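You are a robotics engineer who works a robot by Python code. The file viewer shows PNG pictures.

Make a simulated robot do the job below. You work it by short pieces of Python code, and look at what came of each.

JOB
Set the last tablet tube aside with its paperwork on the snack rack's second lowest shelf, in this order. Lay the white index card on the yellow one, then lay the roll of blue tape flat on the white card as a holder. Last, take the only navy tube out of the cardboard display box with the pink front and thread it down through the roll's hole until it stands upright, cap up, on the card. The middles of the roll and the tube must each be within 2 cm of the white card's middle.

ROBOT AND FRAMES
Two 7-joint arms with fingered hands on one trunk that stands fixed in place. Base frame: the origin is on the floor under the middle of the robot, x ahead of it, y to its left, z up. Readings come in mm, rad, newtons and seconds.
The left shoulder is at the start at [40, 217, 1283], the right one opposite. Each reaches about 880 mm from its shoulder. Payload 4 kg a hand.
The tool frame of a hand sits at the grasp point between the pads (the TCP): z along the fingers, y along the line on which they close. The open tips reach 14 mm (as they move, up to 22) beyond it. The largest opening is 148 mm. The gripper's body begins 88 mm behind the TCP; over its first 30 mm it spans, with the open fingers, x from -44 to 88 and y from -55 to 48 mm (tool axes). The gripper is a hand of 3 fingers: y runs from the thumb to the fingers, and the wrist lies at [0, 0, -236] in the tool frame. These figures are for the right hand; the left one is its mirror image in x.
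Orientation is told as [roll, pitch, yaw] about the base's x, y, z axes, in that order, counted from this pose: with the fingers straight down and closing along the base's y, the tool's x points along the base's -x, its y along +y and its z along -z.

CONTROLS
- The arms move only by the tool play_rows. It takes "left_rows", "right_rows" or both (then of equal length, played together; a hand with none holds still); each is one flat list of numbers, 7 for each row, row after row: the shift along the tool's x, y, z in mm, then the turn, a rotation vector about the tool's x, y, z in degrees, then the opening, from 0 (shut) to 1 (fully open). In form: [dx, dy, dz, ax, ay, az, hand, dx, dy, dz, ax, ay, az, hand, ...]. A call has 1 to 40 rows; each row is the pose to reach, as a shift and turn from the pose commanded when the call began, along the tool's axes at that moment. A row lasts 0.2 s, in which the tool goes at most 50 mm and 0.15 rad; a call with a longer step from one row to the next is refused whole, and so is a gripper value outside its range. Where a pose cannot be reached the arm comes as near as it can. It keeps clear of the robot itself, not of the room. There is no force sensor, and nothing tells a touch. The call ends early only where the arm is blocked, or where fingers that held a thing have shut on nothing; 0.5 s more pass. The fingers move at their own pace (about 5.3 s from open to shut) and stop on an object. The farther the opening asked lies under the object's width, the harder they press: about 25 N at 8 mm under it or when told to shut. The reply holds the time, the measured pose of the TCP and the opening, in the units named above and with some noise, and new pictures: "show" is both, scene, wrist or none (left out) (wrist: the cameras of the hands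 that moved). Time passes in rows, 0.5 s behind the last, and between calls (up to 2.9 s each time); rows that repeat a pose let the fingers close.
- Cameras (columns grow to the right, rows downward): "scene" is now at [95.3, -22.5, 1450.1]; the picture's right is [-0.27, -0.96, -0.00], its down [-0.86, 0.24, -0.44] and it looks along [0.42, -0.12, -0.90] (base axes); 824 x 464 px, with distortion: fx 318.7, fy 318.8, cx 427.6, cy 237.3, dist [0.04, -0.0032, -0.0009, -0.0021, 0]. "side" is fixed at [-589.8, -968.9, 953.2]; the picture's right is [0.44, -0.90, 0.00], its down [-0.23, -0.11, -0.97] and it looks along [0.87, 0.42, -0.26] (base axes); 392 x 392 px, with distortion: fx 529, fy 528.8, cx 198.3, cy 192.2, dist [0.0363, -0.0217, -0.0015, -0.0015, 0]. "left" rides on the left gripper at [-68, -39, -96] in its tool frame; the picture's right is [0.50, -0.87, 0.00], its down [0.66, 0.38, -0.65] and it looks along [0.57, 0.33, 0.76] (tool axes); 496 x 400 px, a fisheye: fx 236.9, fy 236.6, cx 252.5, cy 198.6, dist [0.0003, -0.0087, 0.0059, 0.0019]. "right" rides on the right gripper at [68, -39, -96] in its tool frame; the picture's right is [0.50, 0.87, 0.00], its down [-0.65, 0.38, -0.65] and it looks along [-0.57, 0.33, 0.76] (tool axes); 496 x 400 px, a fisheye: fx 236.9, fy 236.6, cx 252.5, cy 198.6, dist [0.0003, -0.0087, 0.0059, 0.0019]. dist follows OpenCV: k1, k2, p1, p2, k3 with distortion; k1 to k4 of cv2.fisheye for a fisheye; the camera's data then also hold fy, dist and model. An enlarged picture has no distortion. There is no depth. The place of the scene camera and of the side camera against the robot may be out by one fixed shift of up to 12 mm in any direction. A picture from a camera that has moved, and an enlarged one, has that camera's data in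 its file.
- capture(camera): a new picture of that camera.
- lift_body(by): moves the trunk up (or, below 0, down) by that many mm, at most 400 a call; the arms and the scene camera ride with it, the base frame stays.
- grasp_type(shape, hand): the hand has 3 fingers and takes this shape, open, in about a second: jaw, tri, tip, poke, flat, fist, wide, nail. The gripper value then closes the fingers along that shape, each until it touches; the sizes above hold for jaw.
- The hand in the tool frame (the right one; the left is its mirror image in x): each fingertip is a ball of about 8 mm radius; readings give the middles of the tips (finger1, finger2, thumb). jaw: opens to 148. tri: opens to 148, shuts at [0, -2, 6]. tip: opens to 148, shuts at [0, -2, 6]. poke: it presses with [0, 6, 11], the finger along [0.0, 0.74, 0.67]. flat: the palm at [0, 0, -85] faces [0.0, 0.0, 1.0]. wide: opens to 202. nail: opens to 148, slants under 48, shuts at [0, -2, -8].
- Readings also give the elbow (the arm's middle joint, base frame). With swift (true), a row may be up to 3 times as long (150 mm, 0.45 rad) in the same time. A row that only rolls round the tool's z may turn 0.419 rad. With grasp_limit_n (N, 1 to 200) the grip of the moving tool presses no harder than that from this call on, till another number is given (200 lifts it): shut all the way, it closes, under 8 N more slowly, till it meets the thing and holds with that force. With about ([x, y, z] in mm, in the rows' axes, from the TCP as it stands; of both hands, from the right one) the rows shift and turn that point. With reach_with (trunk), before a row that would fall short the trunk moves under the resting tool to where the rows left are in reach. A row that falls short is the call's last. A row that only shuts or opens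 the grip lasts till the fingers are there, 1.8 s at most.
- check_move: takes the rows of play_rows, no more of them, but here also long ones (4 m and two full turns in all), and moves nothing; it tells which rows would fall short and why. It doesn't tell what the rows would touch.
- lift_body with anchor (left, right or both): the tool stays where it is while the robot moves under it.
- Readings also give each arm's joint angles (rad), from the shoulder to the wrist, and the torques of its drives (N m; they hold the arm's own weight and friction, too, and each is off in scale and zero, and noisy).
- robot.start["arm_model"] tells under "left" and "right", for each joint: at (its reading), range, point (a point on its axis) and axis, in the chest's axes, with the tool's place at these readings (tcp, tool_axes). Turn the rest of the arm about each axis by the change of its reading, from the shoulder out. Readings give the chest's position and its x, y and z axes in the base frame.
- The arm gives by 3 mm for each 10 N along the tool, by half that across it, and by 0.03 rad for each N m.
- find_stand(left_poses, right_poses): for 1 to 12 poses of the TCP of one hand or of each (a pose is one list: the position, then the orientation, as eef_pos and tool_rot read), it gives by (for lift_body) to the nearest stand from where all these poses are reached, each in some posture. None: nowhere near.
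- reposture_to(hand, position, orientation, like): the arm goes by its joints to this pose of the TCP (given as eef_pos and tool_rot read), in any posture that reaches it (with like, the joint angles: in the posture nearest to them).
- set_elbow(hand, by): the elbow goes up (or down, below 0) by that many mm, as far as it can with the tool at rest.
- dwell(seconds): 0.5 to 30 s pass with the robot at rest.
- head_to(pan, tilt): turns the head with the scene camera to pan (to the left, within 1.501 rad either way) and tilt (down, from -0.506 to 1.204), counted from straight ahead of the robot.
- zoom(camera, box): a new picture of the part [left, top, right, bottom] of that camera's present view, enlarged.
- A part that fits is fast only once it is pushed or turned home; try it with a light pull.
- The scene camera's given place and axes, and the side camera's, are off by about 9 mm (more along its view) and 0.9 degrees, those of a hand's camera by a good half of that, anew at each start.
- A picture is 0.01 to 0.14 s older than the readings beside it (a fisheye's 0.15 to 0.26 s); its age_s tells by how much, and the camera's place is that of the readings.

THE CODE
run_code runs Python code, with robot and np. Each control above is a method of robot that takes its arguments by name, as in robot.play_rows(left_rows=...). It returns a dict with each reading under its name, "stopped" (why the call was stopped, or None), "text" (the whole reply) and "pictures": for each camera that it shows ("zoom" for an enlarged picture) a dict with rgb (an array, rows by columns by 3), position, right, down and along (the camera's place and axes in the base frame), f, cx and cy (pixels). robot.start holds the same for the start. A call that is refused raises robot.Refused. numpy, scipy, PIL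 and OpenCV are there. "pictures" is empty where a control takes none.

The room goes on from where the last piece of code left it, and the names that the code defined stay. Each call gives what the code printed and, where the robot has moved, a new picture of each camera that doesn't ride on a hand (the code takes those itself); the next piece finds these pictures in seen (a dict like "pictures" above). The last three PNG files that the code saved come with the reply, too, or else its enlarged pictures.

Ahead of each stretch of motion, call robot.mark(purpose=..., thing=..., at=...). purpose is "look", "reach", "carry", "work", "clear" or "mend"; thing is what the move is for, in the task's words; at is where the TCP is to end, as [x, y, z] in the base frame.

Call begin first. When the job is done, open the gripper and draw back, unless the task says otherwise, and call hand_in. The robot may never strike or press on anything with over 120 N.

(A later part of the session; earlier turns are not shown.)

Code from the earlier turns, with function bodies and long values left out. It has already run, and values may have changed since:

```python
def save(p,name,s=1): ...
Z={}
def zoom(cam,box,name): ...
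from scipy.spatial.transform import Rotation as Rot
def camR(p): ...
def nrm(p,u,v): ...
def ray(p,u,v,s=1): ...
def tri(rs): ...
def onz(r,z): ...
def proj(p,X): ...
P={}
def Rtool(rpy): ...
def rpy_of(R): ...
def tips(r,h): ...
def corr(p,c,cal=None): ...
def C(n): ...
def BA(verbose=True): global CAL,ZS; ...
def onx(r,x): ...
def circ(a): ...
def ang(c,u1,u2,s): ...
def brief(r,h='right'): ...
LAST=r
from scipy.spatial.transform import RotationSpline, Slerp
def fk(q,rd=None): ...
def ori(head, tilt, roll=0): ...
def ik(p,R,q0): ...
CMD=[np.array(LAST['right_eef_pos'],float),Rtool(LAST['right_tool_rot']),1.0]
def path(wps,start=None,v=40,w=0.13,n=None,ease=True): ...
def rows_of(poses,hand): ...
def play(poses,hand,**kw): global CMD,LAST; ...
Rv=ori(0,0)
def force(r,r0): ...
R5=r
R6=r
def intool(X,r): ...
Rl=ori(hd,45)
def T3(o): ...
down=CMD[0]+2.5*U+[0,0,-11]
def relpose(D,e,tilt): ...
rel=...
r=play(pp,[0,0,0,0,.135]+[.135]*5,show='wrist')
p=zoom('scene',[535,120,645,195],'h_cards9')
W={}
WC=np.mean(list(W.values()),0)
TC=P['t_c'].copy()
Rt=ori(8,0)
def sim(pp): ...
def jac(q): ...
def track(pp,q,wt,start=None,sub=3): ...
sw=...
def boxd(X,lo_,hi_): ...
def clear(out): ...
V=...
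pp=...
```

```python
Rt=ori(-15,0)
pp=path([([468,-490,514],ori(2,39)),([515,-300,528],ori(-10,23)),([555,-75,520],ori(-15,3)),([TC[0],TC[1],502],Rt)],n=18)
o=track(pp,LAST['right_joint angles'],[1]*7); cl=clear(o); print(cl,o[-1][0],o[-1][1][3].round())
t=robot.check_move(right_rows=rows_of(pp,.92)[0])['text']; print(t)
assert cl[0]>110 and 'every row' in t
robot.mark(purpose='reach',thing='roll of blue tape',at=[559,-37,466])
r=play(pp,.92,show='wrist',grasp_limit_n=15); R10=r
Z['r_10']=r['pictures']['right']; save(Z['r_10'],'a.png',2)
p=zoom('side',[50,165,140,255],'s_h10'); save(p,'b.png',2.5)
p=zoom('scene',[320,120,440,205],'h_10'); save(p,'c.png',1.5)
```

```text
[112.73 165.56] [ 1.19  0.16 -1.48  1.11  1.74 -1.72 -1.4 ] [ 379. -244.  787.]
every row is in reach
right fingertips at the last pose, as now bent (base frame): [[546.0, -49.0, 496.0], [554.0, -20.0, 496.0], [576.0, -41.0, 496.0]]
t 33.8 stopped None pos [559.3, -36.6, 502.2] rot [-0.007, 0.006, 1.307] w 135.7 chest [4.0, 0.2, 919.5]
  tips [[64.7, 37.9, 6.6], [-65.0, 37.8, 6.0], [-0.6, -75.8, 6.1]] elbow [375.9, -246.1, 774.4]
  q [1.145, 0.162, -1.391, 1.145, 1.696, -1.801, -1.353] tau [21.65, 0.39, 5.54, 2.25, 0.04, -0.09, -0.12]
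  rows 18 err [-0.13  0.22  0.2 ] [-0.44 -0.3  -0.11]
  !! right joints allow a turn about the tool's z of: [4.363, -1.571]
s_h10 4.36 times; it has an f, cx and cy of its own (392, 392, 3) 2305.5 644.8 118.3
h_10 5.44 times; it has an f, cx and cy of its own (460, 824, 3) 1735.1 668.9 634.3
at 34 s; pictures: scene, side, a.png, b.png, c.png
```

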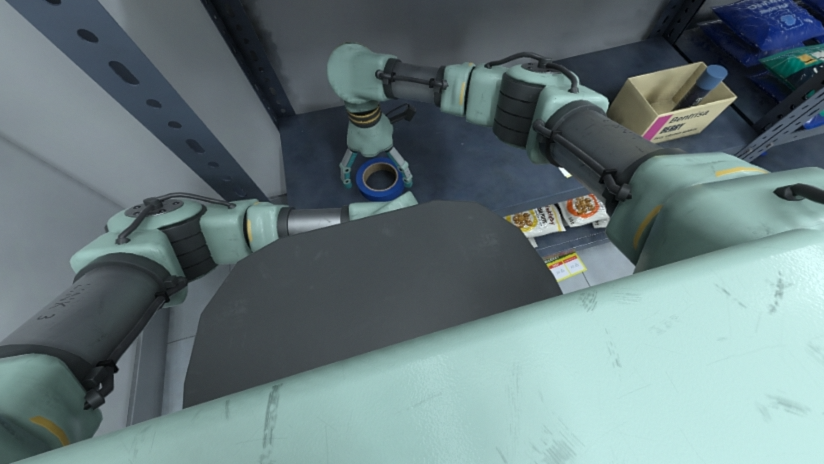

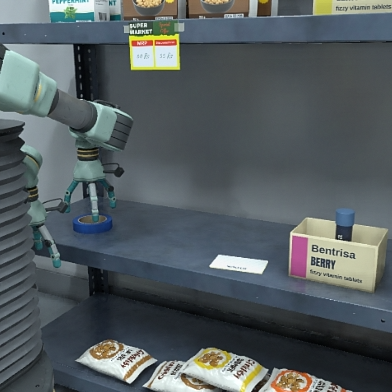

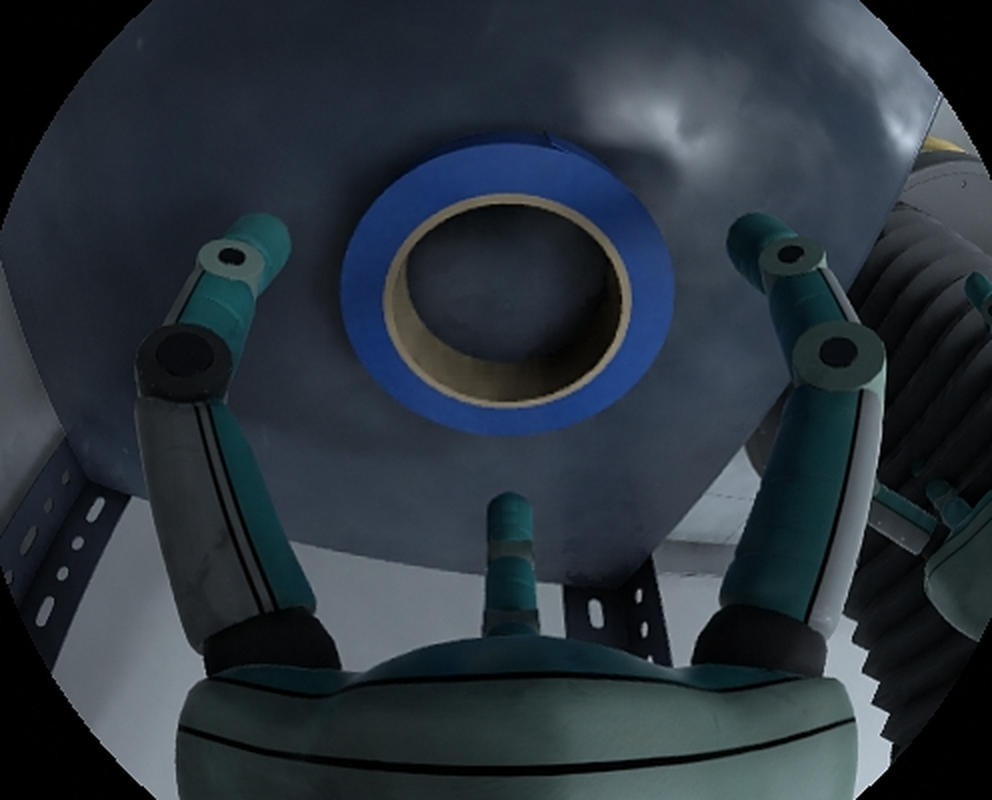

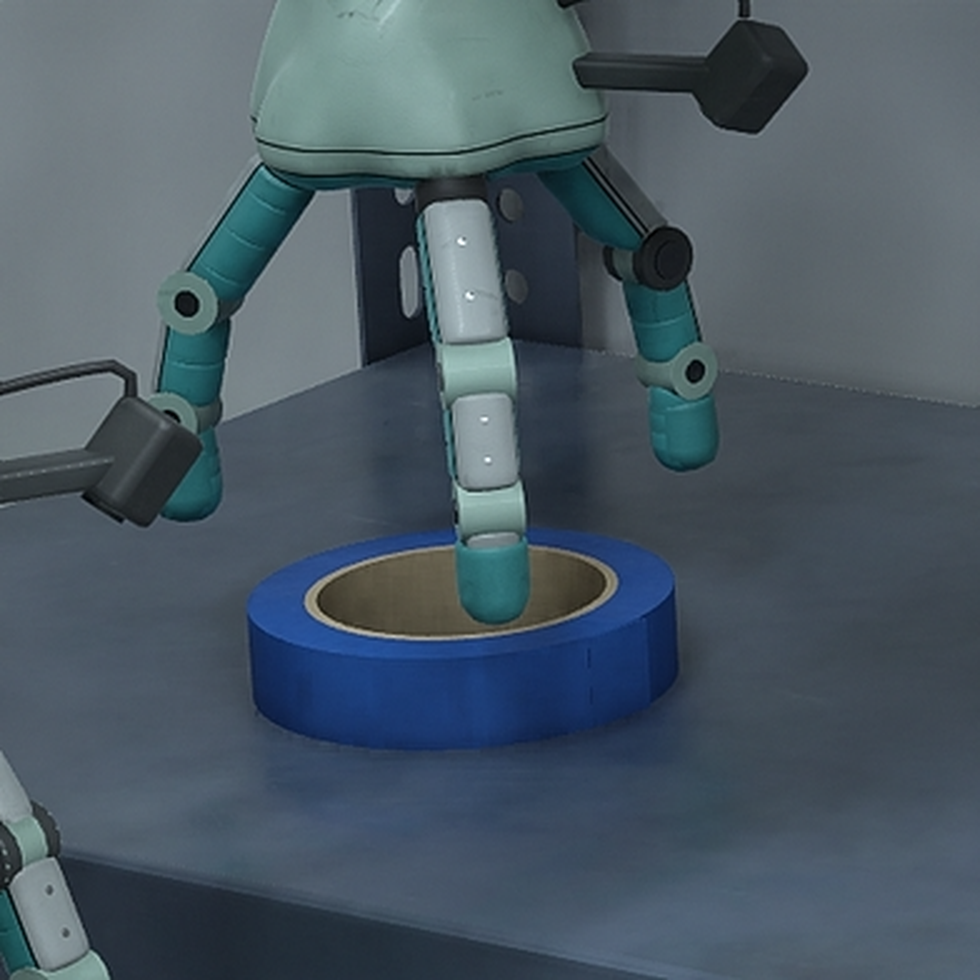

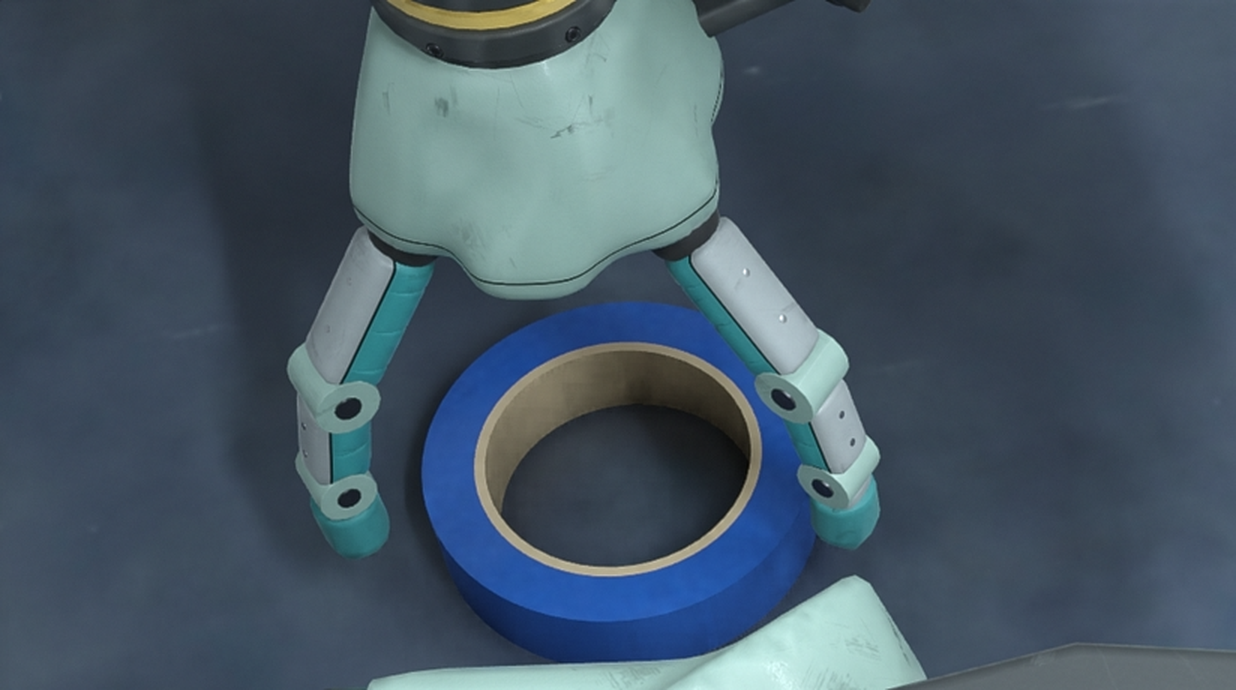

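```python
a=[onz(ray(C('r_10'),*uv,2),472) for uv in [(341,292),(675,292),(508,436),(500,142)]]
c,e=circ(a); print(c,e)
assert np.linalg.norm(c[:2]-TC[:2])<5
G=np.r_[(c[:2]+TC[:2])/2,465.5]
pp=[(CMD[0]+(G-CMD[0])*t,Rt) for t in (.2,.55,.85,1,1)]
r=play(pp,[.92,.92,.92,.92,100/148],show='wrist',grasp_limit_n=15); R11=r
Z['r_11']=r['pictures']['right']; save(Z['r_11'],'a.png',2)
p=zoom('side',[50,165,140,255],'s_h11'); save(p,'b.png',2.5)
p=zoom('side',[205,235,271,301],'s_c11'); save(p,'c.png',2.5)
```

```text
[559.21 -37.75  55.92] [-0.24 -0.23  0.19  0.27]
t 36.6 stopped None pos [559.4, -36.7, 468.7] rot [-0.008, 0.007, 1.308] w 102.7 chest [3.9, 0.2, 919.5]
  tips [[51.5, 28.1, 6.5], [-50.5, 27.9, 6.5], [0.0, -62.7, 6.8]] elbow [366.7, -236.3, 757.8]
  q [1.093, 0.133, -1.389, 1.059, 1.616, -1.723, -1.433] tau [20.96, -0.06, 4.97, 2.59, -0.06, -0.01, -0.02]
  rows 5 err [0.08 0.59 3.2 ] [-0.51 -0.34 -0.06]
  !! right joints allow a turn about the tool's z of: [4.363, -1.396]
s_h11 4.36 times; it has an f, cx and cy of its own (392, 392, 3) 2305.5 644.8 118.3
s_c11 5.94 times; it has an f, cx and cy of its own (392, 392, 3) 3142.8 -40.1 -254.6
at 37 s; pictures: scene, side, a.png, b.png, c.png
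```

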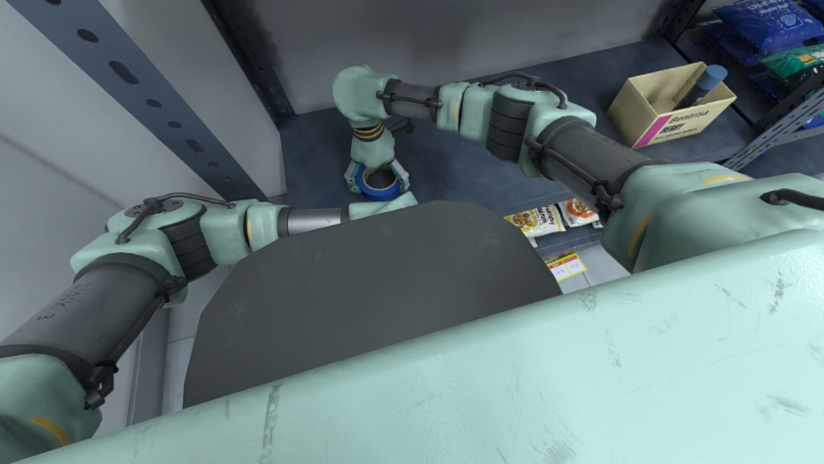

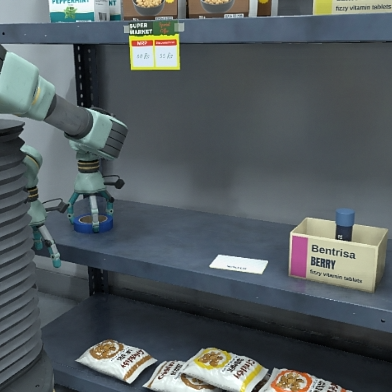

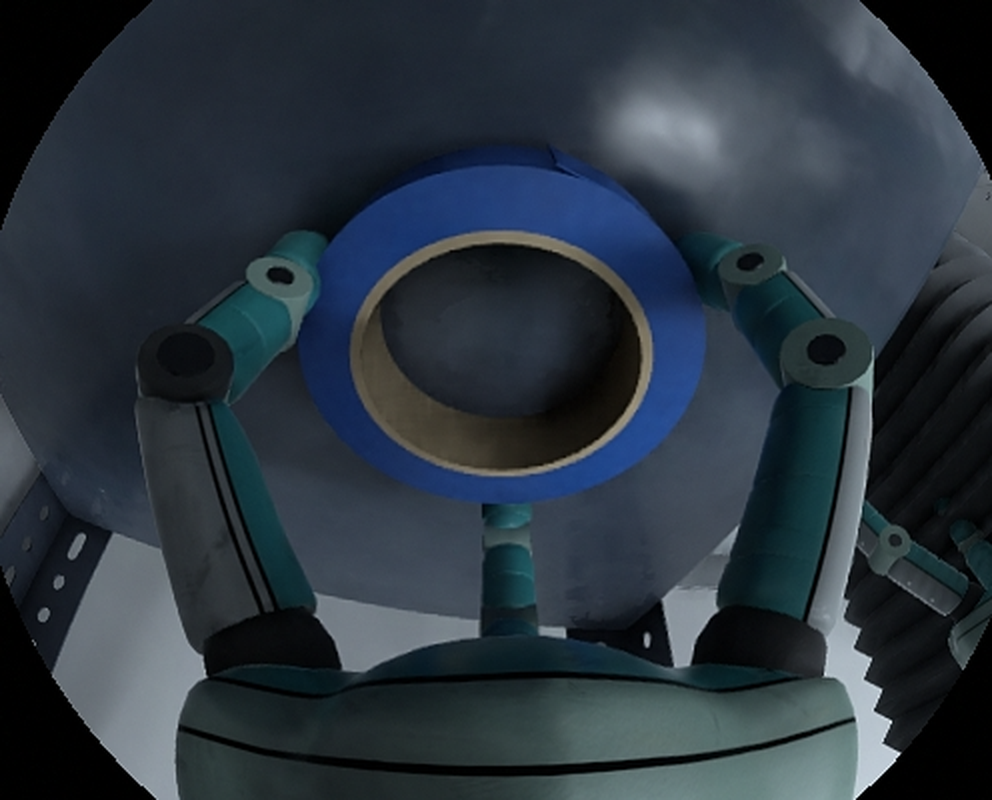

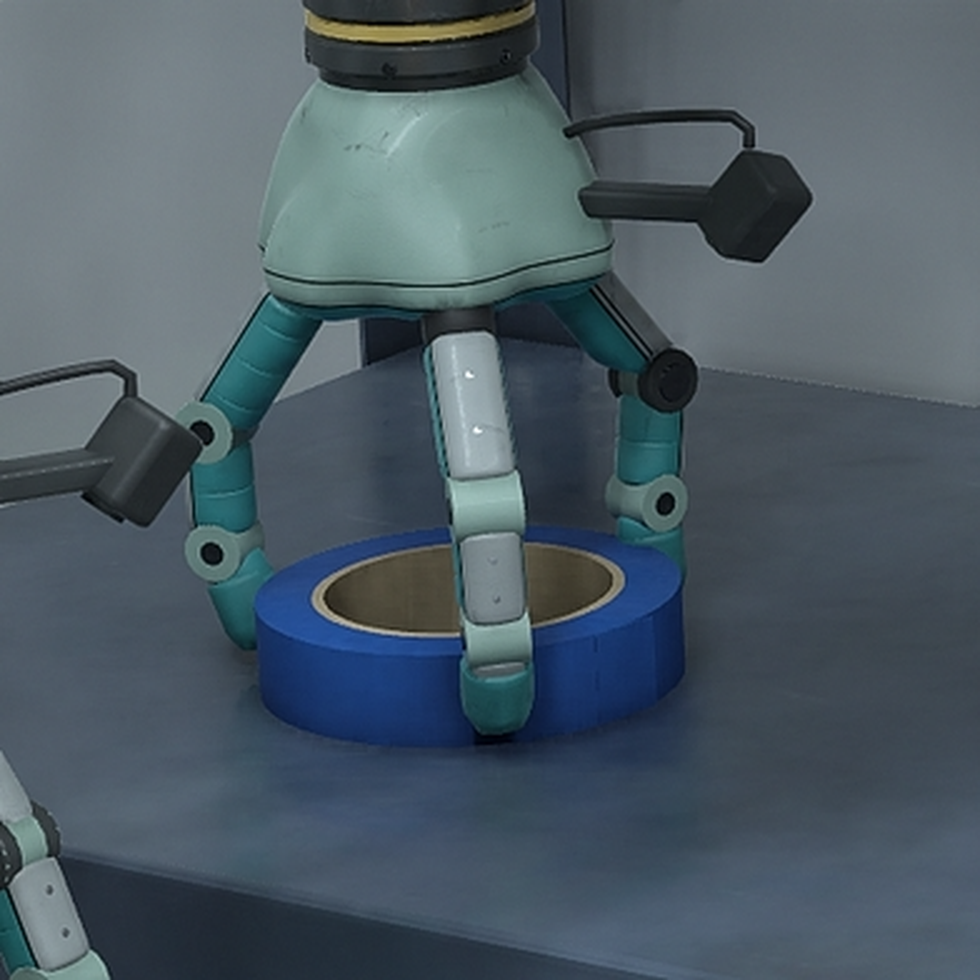

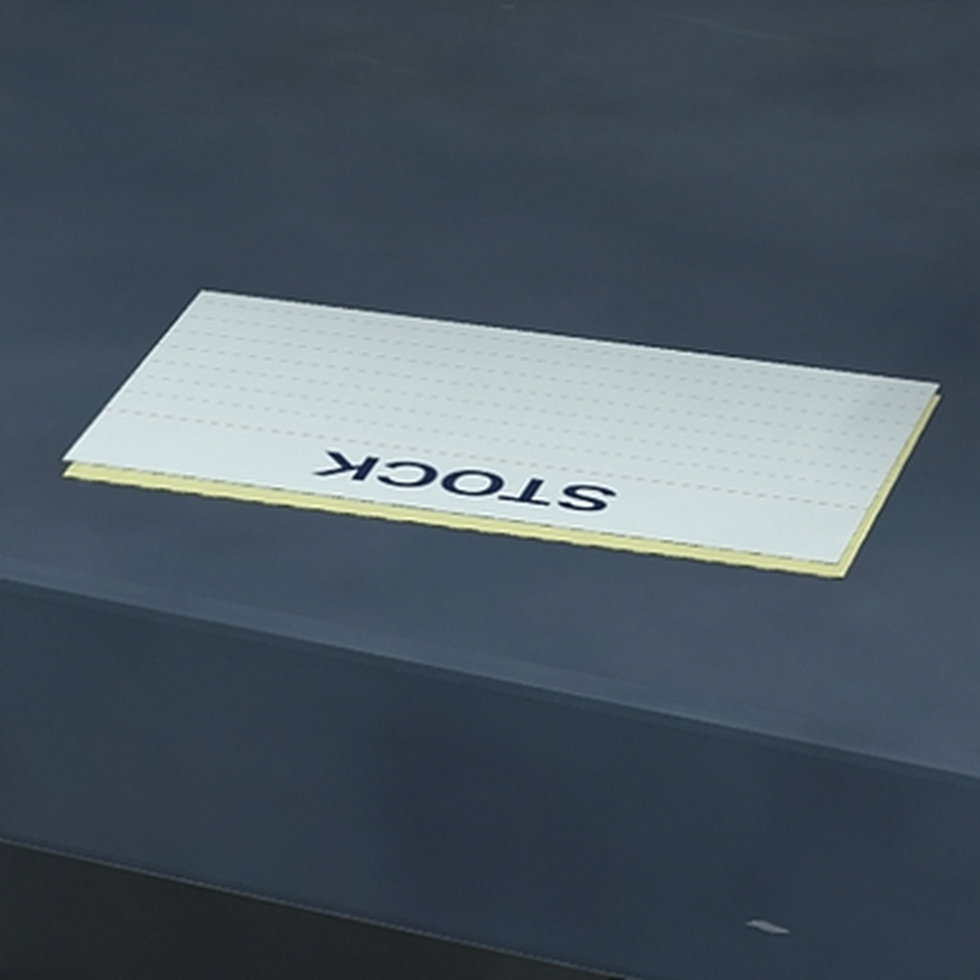

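```python
a=[onz(ray(C('r_11'),*uv,2),472) for uv in [(299,335),(706,335),(503,504),(495,164)]]
c,e=circ(a); off=intool([c[0],c[1],460],R11); print(c,off)
Rp=ori(-35,0)
tgt=np.r_[WC[:2],478]-Rp@np.r_[off[:2],0]; print(tgt)
pp=[(CMD[0]+[0,0,7],Rt),(CMD[0]+[0,-1,19],Rt)]
pp+=path([([556,-70,503],ori(-16,0)),([527,-290,512],ori(-26,0)),([499,-495,503],ori(-34,0)),(tgt,Rp)],start=[pp[-1][0],Rt],v=40)
o=track(pp,LAST['right_joint angles'],[1]*7); cl=clear(o); print(cl,o[-1][0],o[-1][1][3].round())
t=robot.check_move(right_rows=rows_of(pp,.64)[0])['text']; print(t)
assert cl[0]>110 and 'every row' in t
robot.mark(purpose='carry',thing='roll of blue tape',at=[float(tgt[0]),float(tgt[1]),468])
r=play(pp,.64,show='wrist'); R12=r
Z['r_12']=r['pictures']['right']; save(Z['r_12'],'a.png',2)
p=zoom('side',[195,205,275,285],'s_h12'); save(p,'b.png',2.5)
p=zoom('scene',[535,120,645,195],'h_cards12'); save(p,'c.png',1.5)
```

```text
[561.03 -37.61  56.11] [ 0.39 -1.74  8.72]
[ 497.02 -520.04  478.  ]
[132.4 185.8] [ 0.94  0.97 -1.15  1.05  1.79 -1.54 -2.04] [ 231. -501.  796.]
every row is in reach
right fingertips at the last pose, as now bent (base frame): [[444.0, -546.0, 474.0], [503.0, -462.0, 473.0], [548.0, -556.0, 473.0]]
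t 41.4 stopped None pos [495.9, -519.0, 481.4] rot [-0.002, -0.002, 0.962] w 102.1 chest [2.8, -2.5, 921.2]
  tips [[50.7, 26.8, 5.5], [-50.6, 27.6, 5.2], [0.3, -62.9, 7.1]] elbow [225.0, -509.6, 799.4]
  q [0.927, 1.0, -1.141, 1.117, 1.778, -1.555, -1.998] tau [16.49, 9.5, 5.67, 1.4, -0.02, -0.1, -0.01]
  rows 17 err [-1.12  1.04  3.4 ] [ 0.03 -0.16  0.12]
  !! right joints allow a turn about the tool's z of: [5.061, -0.873]
s_h12 4.90 times; it has an f, cx and cy of its own (392, 392, 3) 2591.6 16.0 -62.8
h_cards12 6.16 times; it has an f, cx and cy of its own (460, 824, 3) 1964.3 -577.4 715.6
at 41 s; pictures: scene, side, a.png, b.png, c.png
```

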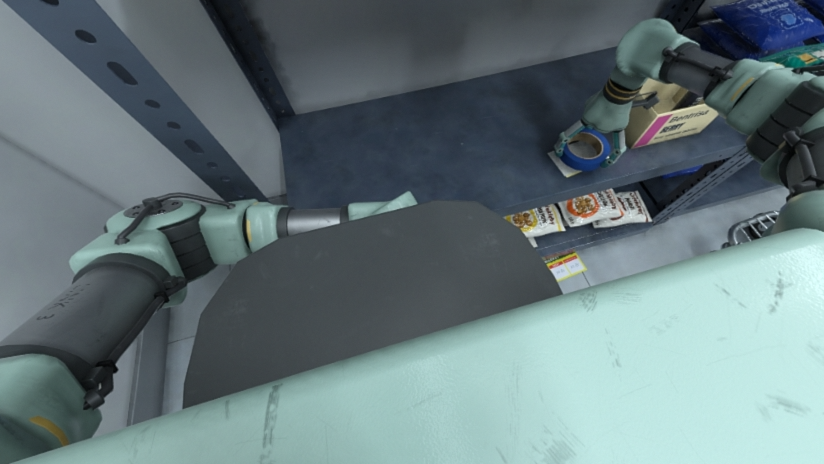

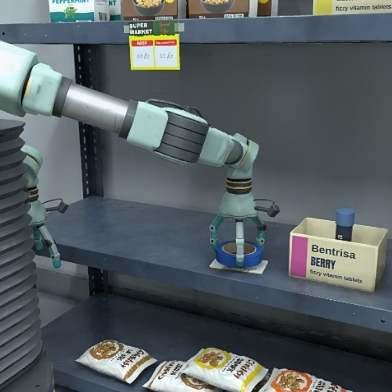

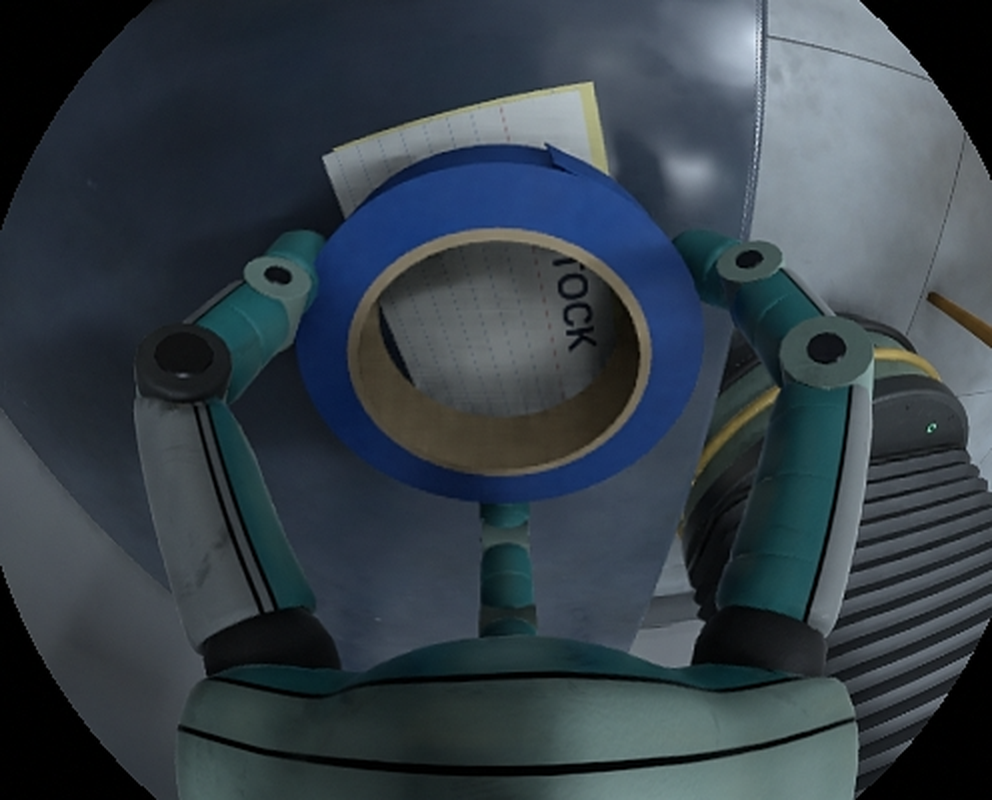

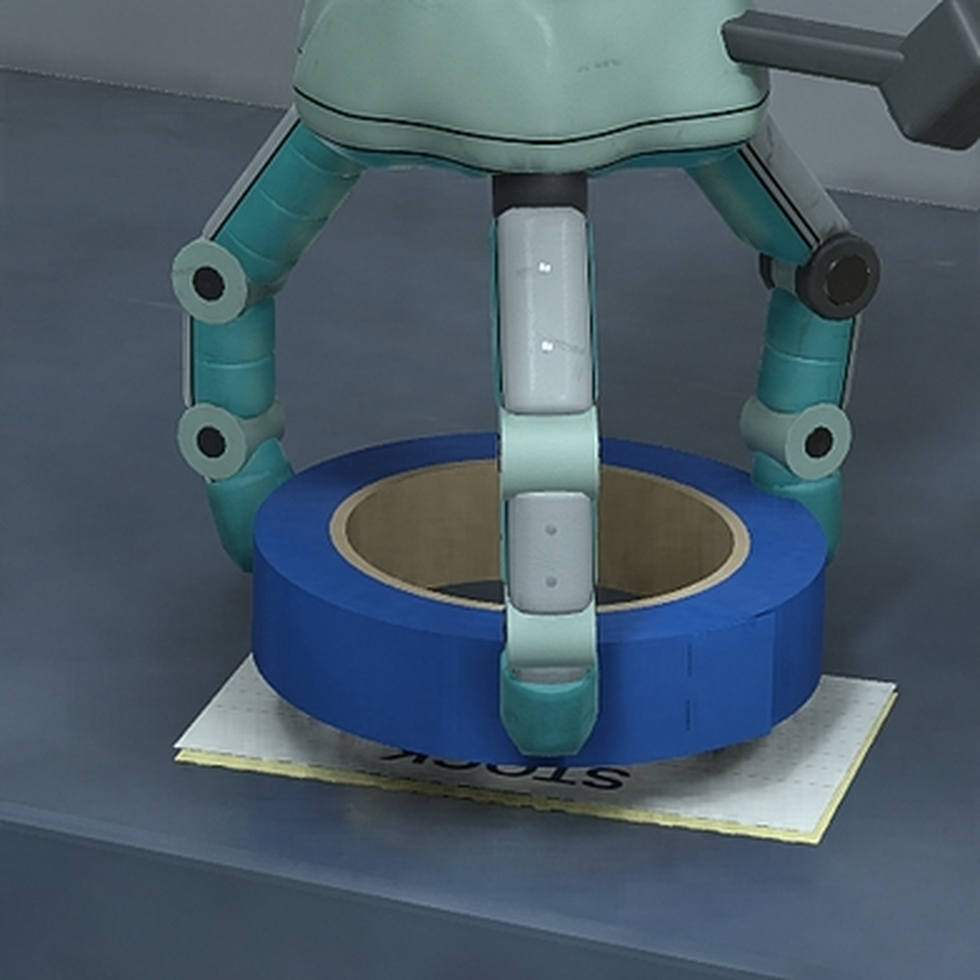

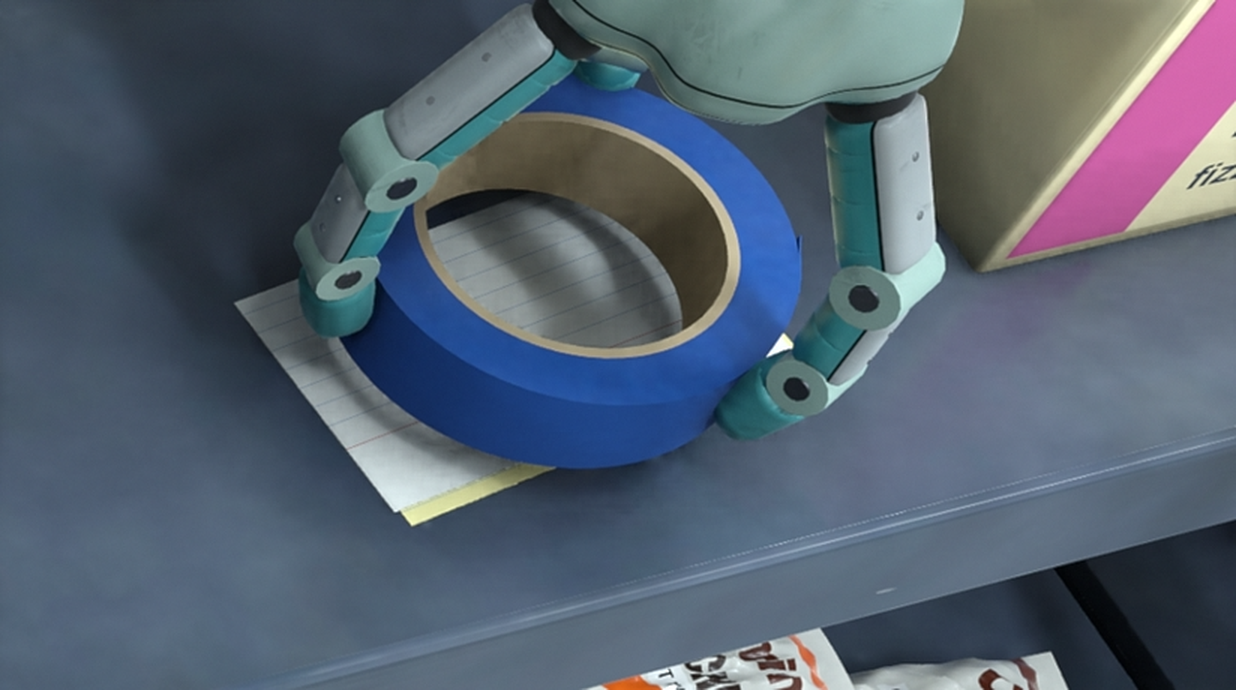

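```python
X,e=T3([('s_h12',540,536,2.5),('h_cards12',575,233,1.5)]); print(X,e)
a=[onz(ray(C('r_12'),*uv,2),X[2]) for uv in [(296,335),(703,335),(501,503),(493,162)]]
c,e=circ(a); print(c,WC)
dxy=WC[:2]-(X[:2]+c[:2])/2; print(dxy); assert np.linalg.norm(dxy)<6
G=np.r_[CMD[0][:2]+dxy,465.3]
r=play([(np.r_[G[:2],z],Rp) for z in (473,468,465.3)],.64); print(force(r,R12))
robot.mark(purpose='clear',thing='roll of blue tape',at=[float(G[0]),float(G[1]),510])
r=play([(G,Rp)]+[(G+[0,0,d],Rp) for d in (8,24,45)],.89,show='wrist'); R13=r
Z['r_13']=r['pictures']['right']; save(Z['r_13'],'a.png',2)
p=zoom('side',[195,205,275,285],'s_h13'); save(p,'b.png',2.5)
p=zoom('scene',[535,120,645,195],'h_cards13'); save(p,'c.png',1.5)
```

```text
[ 498.08 -520.9   485.62] [0.13 0.13]
[ 498.69 -520.11   56.27] [ 498.22 -521.36  448.  ]
[-0.17 -0.86]
t 42.4 stopped None pos [495.5, -520.8, 468.1] rot [-0.002, 0.0, 0.962] w 101.8 chest [2.8, -2.5, 921.2]
  tips [[50.7, 26.1, 6.4], [-50.6, 27.6, 5.2], [0.0, -62.8, 6.4]] elbow [228.3, -504.3, 789.4]
  q [0.909, 0.981, -1.138, 1.08, 1.761, -1.524, -2.03] tau [15.36, 8.82, 5.61, 0.95, -0.11, 0.09, -0.07]
  rows 3 err [-1.35  0.1   2.8 ] [-0.07 -0.09  0.12]
  !! right joints allow a turn about the tool's z of: [5.061, -0.873]
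[-1.85  0.78  3.87]
t 44.7 stopped None pos [495.8, -519.1, 514.1] rot [-0.002, 0.0, 0.962] w 133.0 chest [2.6, -2.4, 921.2]
  tips [[64.2, 36.9, 5.7], [-64.7, 36.6, 6.0], [0.1, -74.0, 5.4]] elbow [218.8, -517.7, 813.9]
  q [0.97, 1.037, -1.134, 1.187, 1.819, -1.639, -1.934] tau [15.87, 8.6, 5.81, 0.83, 0.04, -0.1, 0.0]
  rows 4 err [-1.05  1.8   3.8 ] [-0.07 -0.09  0.12]
  !! right joints allow a turn about the tool's z of: [5.061, -1.047]
s_h13 4.90 times; it has an f, cx and cy of its own (392, 392, 3) 2591.6 16.0 -62.8
h_cards13 6.16 times; it has an f, cx and cy of its own (460, 824, 3) 1964.3 -577.4 715.6
at 45 s; pictures: scene, side, a.png, b.png, c.png
```

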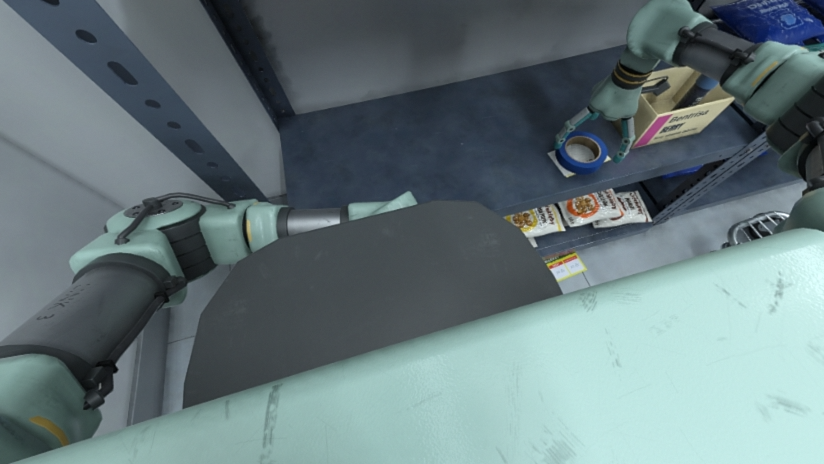

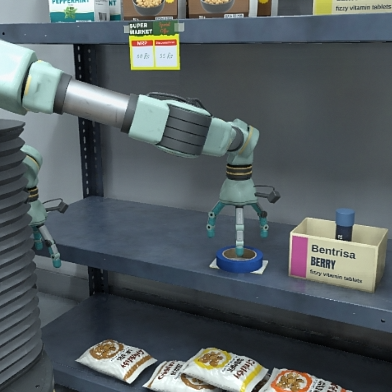

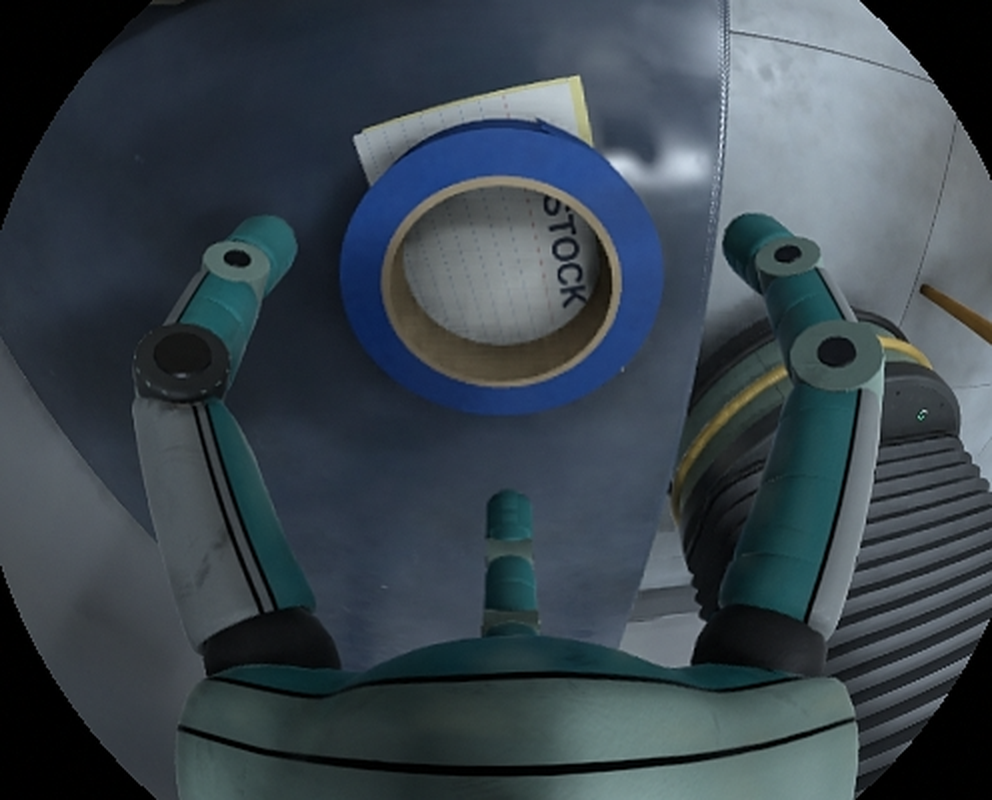

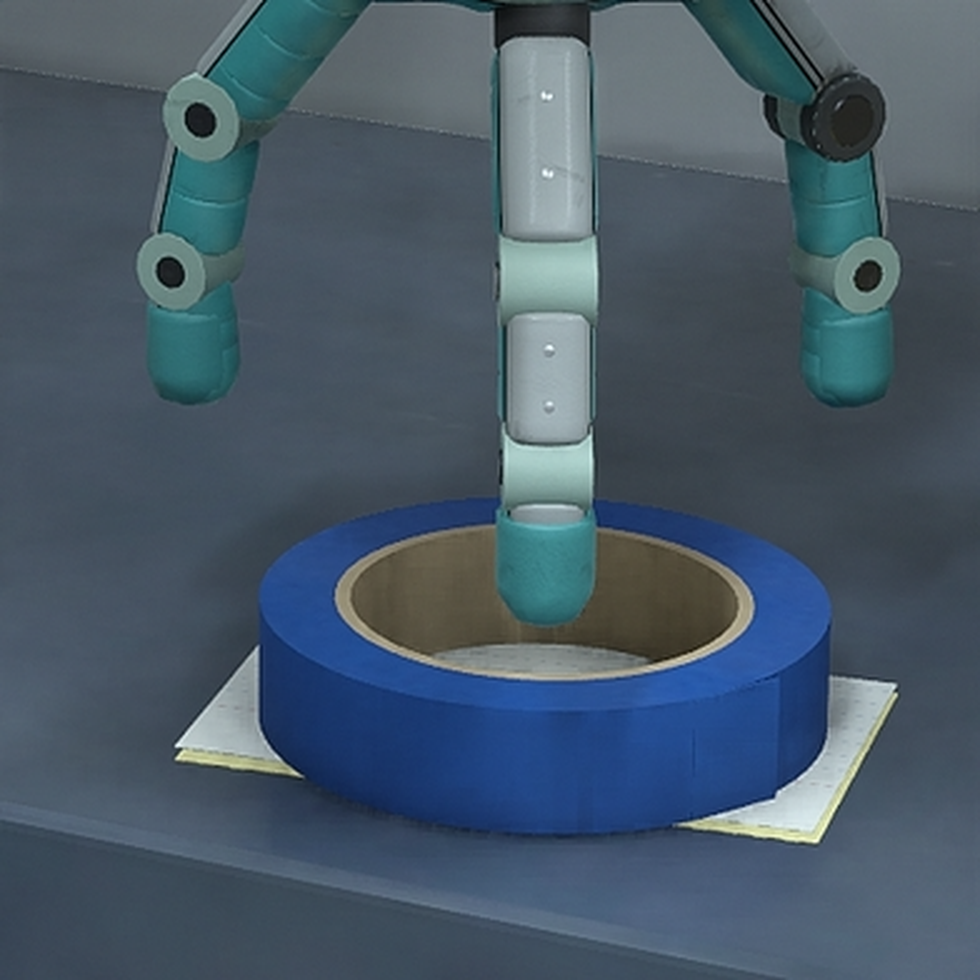

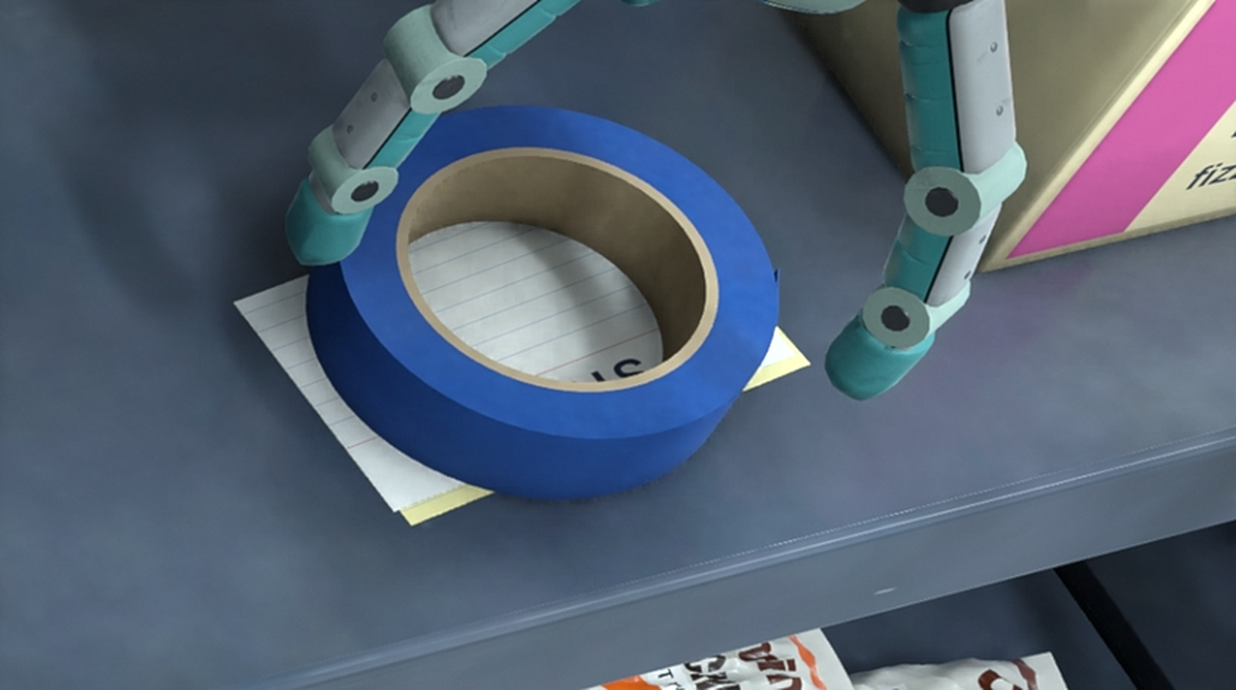

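```python
X,e=T3([('s_h13',545,602,2.5),('h_cards13',556,268,1.5)]); print('tape',X,e,WC); TAPE=X
CMD[0]=CMD[0]+[-1,1,3.2]
CAP=P['cap'].copy(); print(CAP)
hg=-49; Ug=np.array([np.cos(np.radians(hg)),np.sin(np.radians(hg)),0]); Rg=ori(hg,25)
GT=CAP-1.2*Ug+[0,0,-10.5]
pre=GT+[0,0,34]-10*Ug
app=path([([495,-535,585],ori(-38,4)),([495,-630,645],ori(-44,15)),([500,-725,650],ori(-48,24)),(pre,Rg)],v=32)
dn=[(pre+(GT-pre)*t,Rg) for t in (.3,.7,1)]
print(robot.check_move(right_rows=rows_of(app+dn,.5)[0])['text'])
# tube frame: bottom point B, rotation Rb
B0=np.r_[CAP[:2],449.5]
def fromtube(B,lean,spin,lean2=0):
    Rb=(Rot.from_euler('y',-lean,degrees=True)*Rot.from_euler('x',lean2,degrees=True)*Rot.from_euler('z',spin,degrees=True)).as_matrix()
    return np.array(B)+Rb@(GT-B0),Rb@Rg
def draw(s,lean,dx=0):
    ax=Rot.from_euler('y',-lean,degrees=True).apply([0,0,1]); Q=np.r_[CAP[0]+dx,CAP[1],552]
    return fromtube(Q+ax*(s-102.5),lean,0)
out=path([draw(15,0,1),draw(60,9,5),draw(120,22,8),fromtube([520,-715,585],24,6),fromtube([512,-610,585],24,22),fromtube([502,-535,545],14,36),fromtube([WC[0],WC[1],490],0,40)],start=[GT,Rg],v=30,w=.09)
allp=app+dn+out+[fromtube([WC[0],WC[1],448.5],0,40)]
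o=track(allp,LAST['right_joint angles'],[1]*7)
for (p_,R_),oo in zip(allp,o):
    print(p_.round(),oo[0],'el',oo[1][3].round(),'wr',oo[1][5].round(),clear([oo]).round(),'B',(p_+R_@Rg.T@(B0-GT)).round())
```

```text
tape [ 498.36 -522.04  471.86] [0.09 0.09] [ 498.22 -521.36  448.  ]
[ 511.07 -760.59  609.76]
every row is in reach
right fingertips at the last pose, as now bent (base frame): [[442.0, -779.0, 577.0], [538.0, -695.0, 577.0], [556.0, -813.0, 625.0]]
[ 496. -520.  526.] [ 0.99  1.04 -1.13  1.18  1.83 -1.66 -1.92] el [ 220. -517.  817.] wr [ 494. -519.  761.] [161. 177.] B [ 446. -485.  389.]
[ 495. -524.  551.] [ 1.02  1.07 -1.13  1.24  1.85 -1.7  -1.86] el [ 214. -525.  829.] wr [ 490. -520.  786.] [150. 157.] B [ 448. -489.  413.]
[ 495. -532.  579.] [ 1.06  1.12 -1.13  1.29  1.86 -1.74 -1.81] el [ 206. -533.  843.] wr [ 484. -524.  814.] [139. 137.] B [ 452. -499.  439.]
[ 495. -546.  601.] [ 1.09  1.15 -1.12  1.33  1.85 -1.76 -1.78] el [ 198. -539.  853.] wr [ 477. -531.  835.] [135. 118.] B [ 458. -515.  459.]
[ 495. -571.  621.] [ 1.11  1.19 -1.11  1.33  1.83 -1.75 -1.78] el [ 189. -545.  862.] wr [ 468. -547.  854.] [141. 102.] B [ 464. -544.  477.]
[ 495. -601.  637.] [ 1.12  1.22 -1.09  1.3   1.79 -1.73 -1.82] el [ 180. -550.  869.] wr [ 459. -568.  868.] [155.  90.] B [ 471. -579.  491.]
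[ 495. -631.  645.] [ 1.12  1.24 -1.07  1.26  1.74 -1.68 -1.87] el [ 173. -554.  872.] wr [ 451. -589.  873.] [171.  85.] B [ 477. -615.  497.]
[ 496. -662.  648.] [ 1.1   1.25 -1.06  1.21  1.68 -1.6  -1.93] el [ 169. -555.  872.] wr [ 443. -609.  871.] [187.  87.] B [ 485. -650.  499.]
[ 498. -694.  649.] [ 1.1   1.25 -1.04  1.13  1.62 -1.52 -2.01] el [ 169. -555.  872.] wr [ 438. -630.  868.] [204.  89.] B [ 492. -688.  500.]
[ 500. -724.  650.] [ 1.1   1.23 -1.03  1.02  1.57 -1.45 -2.1 ] el [ 175. -553.  870.] wr [ 436. -653.  865.] [216.  92.] B [ 499. -722.  500.]
[ 502. -743.  641.] [ 1.1   1.2  -1.02  0.9   1.55 -1.39 -2.2 ] el [ 186. -547.  865.] wr [ 437. -669.  855.] [221. 102.] B [ 503. -744.  491.]
[ 504. -752.  633.] [ 1.11  1.17 -1.01  0.82  1.54 -1.36 -2.25] el [ 194. -543.  862.] wr [ 438. -677.  847.] [222. 109.] B [ 505. -753.  484.]
[ 506. -754.  623.] [ 1.1   1.15 -1.01  0.78  1.53 -1.33 -2.28] el [ 199. -539.  857.] wr [ 440. -679.  837.] [221. 119.] B [ 506. -755.  473.]
[ 508. -757.  609.] [ 1.09  1.12 -1.01  0.71  1.52 -1.29 -2.33] el [ 208. -534.  851.] wr [ 443. -682.  823.] [218. 130.] B [ 509. -758.  460.]
[ 510. -760.  599.] [ 1.09  1.09 -1.01  0.65  1.52 -1.26 -2.38] el [ 216. -528.  847.] wr [ 445. -684.  813.] [215. 138.] B [ 511. -761.  450.]
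[ 511. -760.  609.] [ 1.11  1.1  -1.01  0.66  1.52 -1.28 -2.36] el [ 215. -530.  851.] wr [ 446. -684.  823.] [214. 130.] B [ 512. -761.  459.]
[ 510. -760.  628.] [ 1.11  1.14 -1.    0.75  1.53 -1.31 -2.32] el [ 202. -539.  859.] wr [ 439. -685.  840.] [221. 115.] B [ 514. -761.  479.]
[ 501. -760.  651.] [ 1.04  1.27 -0.99  0.95  1.56 -1.22 -2.24] el [ 161. -558.  869.] wr [ 409. -685.  855.] [245. 103.] B [ 521. -761.  503.]
[ 488. -760.  672.] [ 0.97  1.39 -0.98  1.11  1.58 -1.11 -2.19] el [ 123. -571.  884.] wr [ 378. -684.  866.] [262.  97.] B [ 521. -761.  526.]
[ 467. -760.  692.] [ 0.89  1.52 -1.    1.26  1.6  -0.94 -2.15] el [  82. -580.  907.] wr [ 340. -684.  875.] [277. 109.] B [ 514. -761.  549.]
[ 456. -760.  707.] [ 0.85  1.6  -1.03  1.33  1.61 -0.8  -2.15] el [  59. -582.  925.] wr [ 315. -684.  880.] [287. 123.] B [ 512. -761.  568.]
[ 457. -738.  718.] [ 0.84  1.65 -1.04  1.44  1.55 -0.75 -2.11] el [  47. -583.  935.] wr [ 308. -667.  886.] [272. 125.] B [ 518. -739.  581.]
[ 458. -707.  721.] [ 0.83  1.69 -1.06  1.57  1.46 -0.71 -2.04] el [  36. -582.  944.] wr [ 303. -640.  886.] [250. 129.] B [ 520. -708.  585.]
[ 456. -678.  721.] [ 0.83  1.72 -1.08  1.68  1.36 -0.67 -1.98] el [  27. -582.  952.] wr [ 295. -618.  883.] [234. 137.] B [ 519. -678.  586.]
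[ 453. -649.  721.] [ 0.83  1.75 -1.11  1.79  1.27 -0.64 -1.93] el [  19. -581.  958.] wr [ 288. -595.  881.] [219. 145.] B [ 517. -649.  586.]
[ 450. -622.  721.] [ 0.83  1.76 -1.12  1.87  1.19 -0.65 -1.89] el [  15. -580.  961.] wr [ 283. -574.  880.] [205. 149.] B [ 513. -622.  586.]
[ 451. -597.  720.] [ 0.83  1.76 -1.11  1.94  1.16 -0.7  -1.89] el [  17. -580.  960.] wr [ 283. -554.  881.] [189. 148.] B [ 511. -598.  583.]
[ 453. -571.  714.] [ 0.83  1.73 -1.08  1.98  1.19 -0.78 -1.92] el [  25. -581.  954.] wr [ 291. -535.  880.] [170. 142.] B [ 508. -573.  574.]
[ 458. -549.  703.] [ 0.82  1.68 -1.04  2.    1.25 -0.87 -1.99] el [  38. -582.  943.] wr [ 303. -520.  878.] [152. 134.] B [ 505. -550.  560.]
[ 464. -535.  691.] [ 0.82  1.63 -1.02  1.98  1.33 -0.95 -2.06] el [  53. -583.  930.] wr [ 318. -513.  874.] [137. 125.] B [ 502. -536.  546.]
[ 472. -528.  678.] [ 0.83  1.56 -1.    1.93  1.41 -1.05 -2.13] el [  70. -582.  915.] wr [ 337. -510.  870.] [124. 115.] B [ 500. -528.  531.]
[ 483. -523.  661.] [ 0.85  1.47 -0.98  1.86  1.5  -1.18 -2.18] el [  95. -578.  895.] wr [ 363. -507.  863.] [111. 106.] B [ 499. -524.  512.]
[ 492. -521.  647.] [ 0.88  1.4  -0.98  1.78  1.56 -1.29 -2.2 ] el [ 116. -572.  879.] wr [ 387. -506.  857.] [105. 104.] B [ 498. -522.  497.]
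[ 497. -521.  640.] [ 0.9   1.36 -0.99  1.73  1.59 -1.34 -2.22] el [ 127. -569.  873.] wr [ 399. -506.  853.] [105. 105.] B [ 498. -521.  490.]
[ 497. -521.  598.] [ 0.83  1.34 -1.01  1.7   1.5  -1.22 -2.24] el [ 130. -566.  859.] wr [ 399. -506.  812.] [130. 147.] B [ 498. -521.  448.]
at 45 s; pictures: scene, side
```

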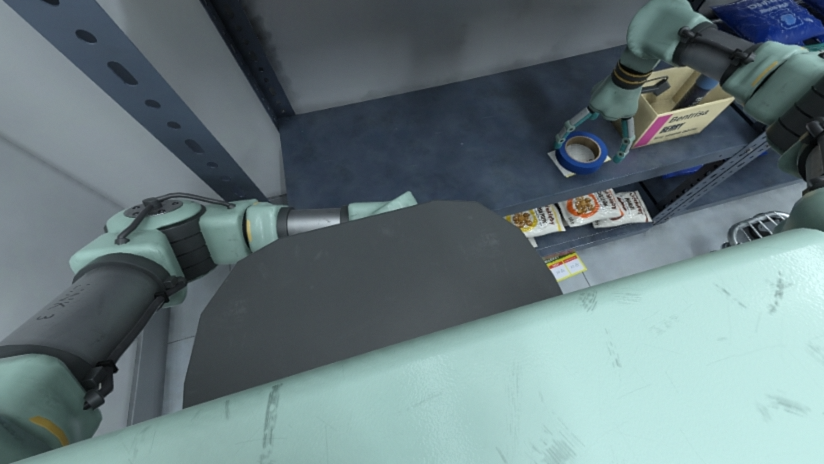

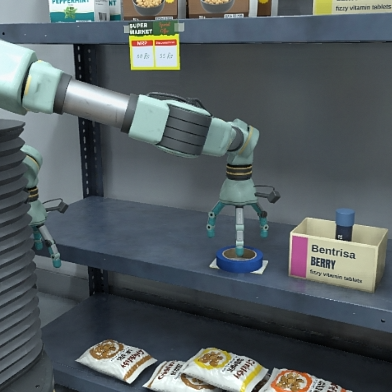

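```python
pre=GT+[0,0,28]-7*Ug
app=path([([495,-537,578],ori(-38,4)),([495,-630,622],ori(-44,15)),([500,-722,638],ori(-48,24)),(pre,Rg)],v=32)
o=track(app,LAST['right_joint angles'],[1]*7); print(clear(o))
robot.mark(purpose='reach',thing='navy tube',at=[float(v) for v in GT.round()])
r=play(app,.46,show='wrist'); R14=r
Z['r_14']=r['pictures']['right']; save(Z['r_14'],'a.png',2)
p=zoom('side',[305,165,385,245],'s_h14'); save(p,'b.png',2.5)
p=zoom('scene',[665,35,775,115],'h_14'); save(p,'c.png',1.5)
```

```text
[141.85 102.27]
t 47.8 stopped None pos [504.5, -757.9, 625.2] rot [-0.438, 0.0, 0.714] w 67.3 chest [2.5, -2.8, 921.2]
  tips [[36.3, 20.6, 6.0], [-36.0, 20.6, 5.4], [-0.8, -41.8, 5.7]] elbow [191.9, -541.6, 859.5]
  q [1.075, 1.171, -0.969, 0.82, 1.518, -1.36, -2.258] tau [14.29, 8.94, 4.93, 1.08, -0.27, 0.3, -0.09]
  rows 12 err [-1.19 -3.5  -2.06] [-0.07 -0.06 -0.09]
  !! right joints allow a turn about the tool's z of: [5.236, -0.698]
s_h14 4.90 times; it has an f, cx and cy of its own (392, 392, 3) 2591.6 -521.3 133.0
h_14 5.85 times; it has an f, cx and cy of its own (460, 824, 3) 1863.4 -1240.5 1144.5
at 48 s; pictures: scene, side, a.png, b.png, c.png
```

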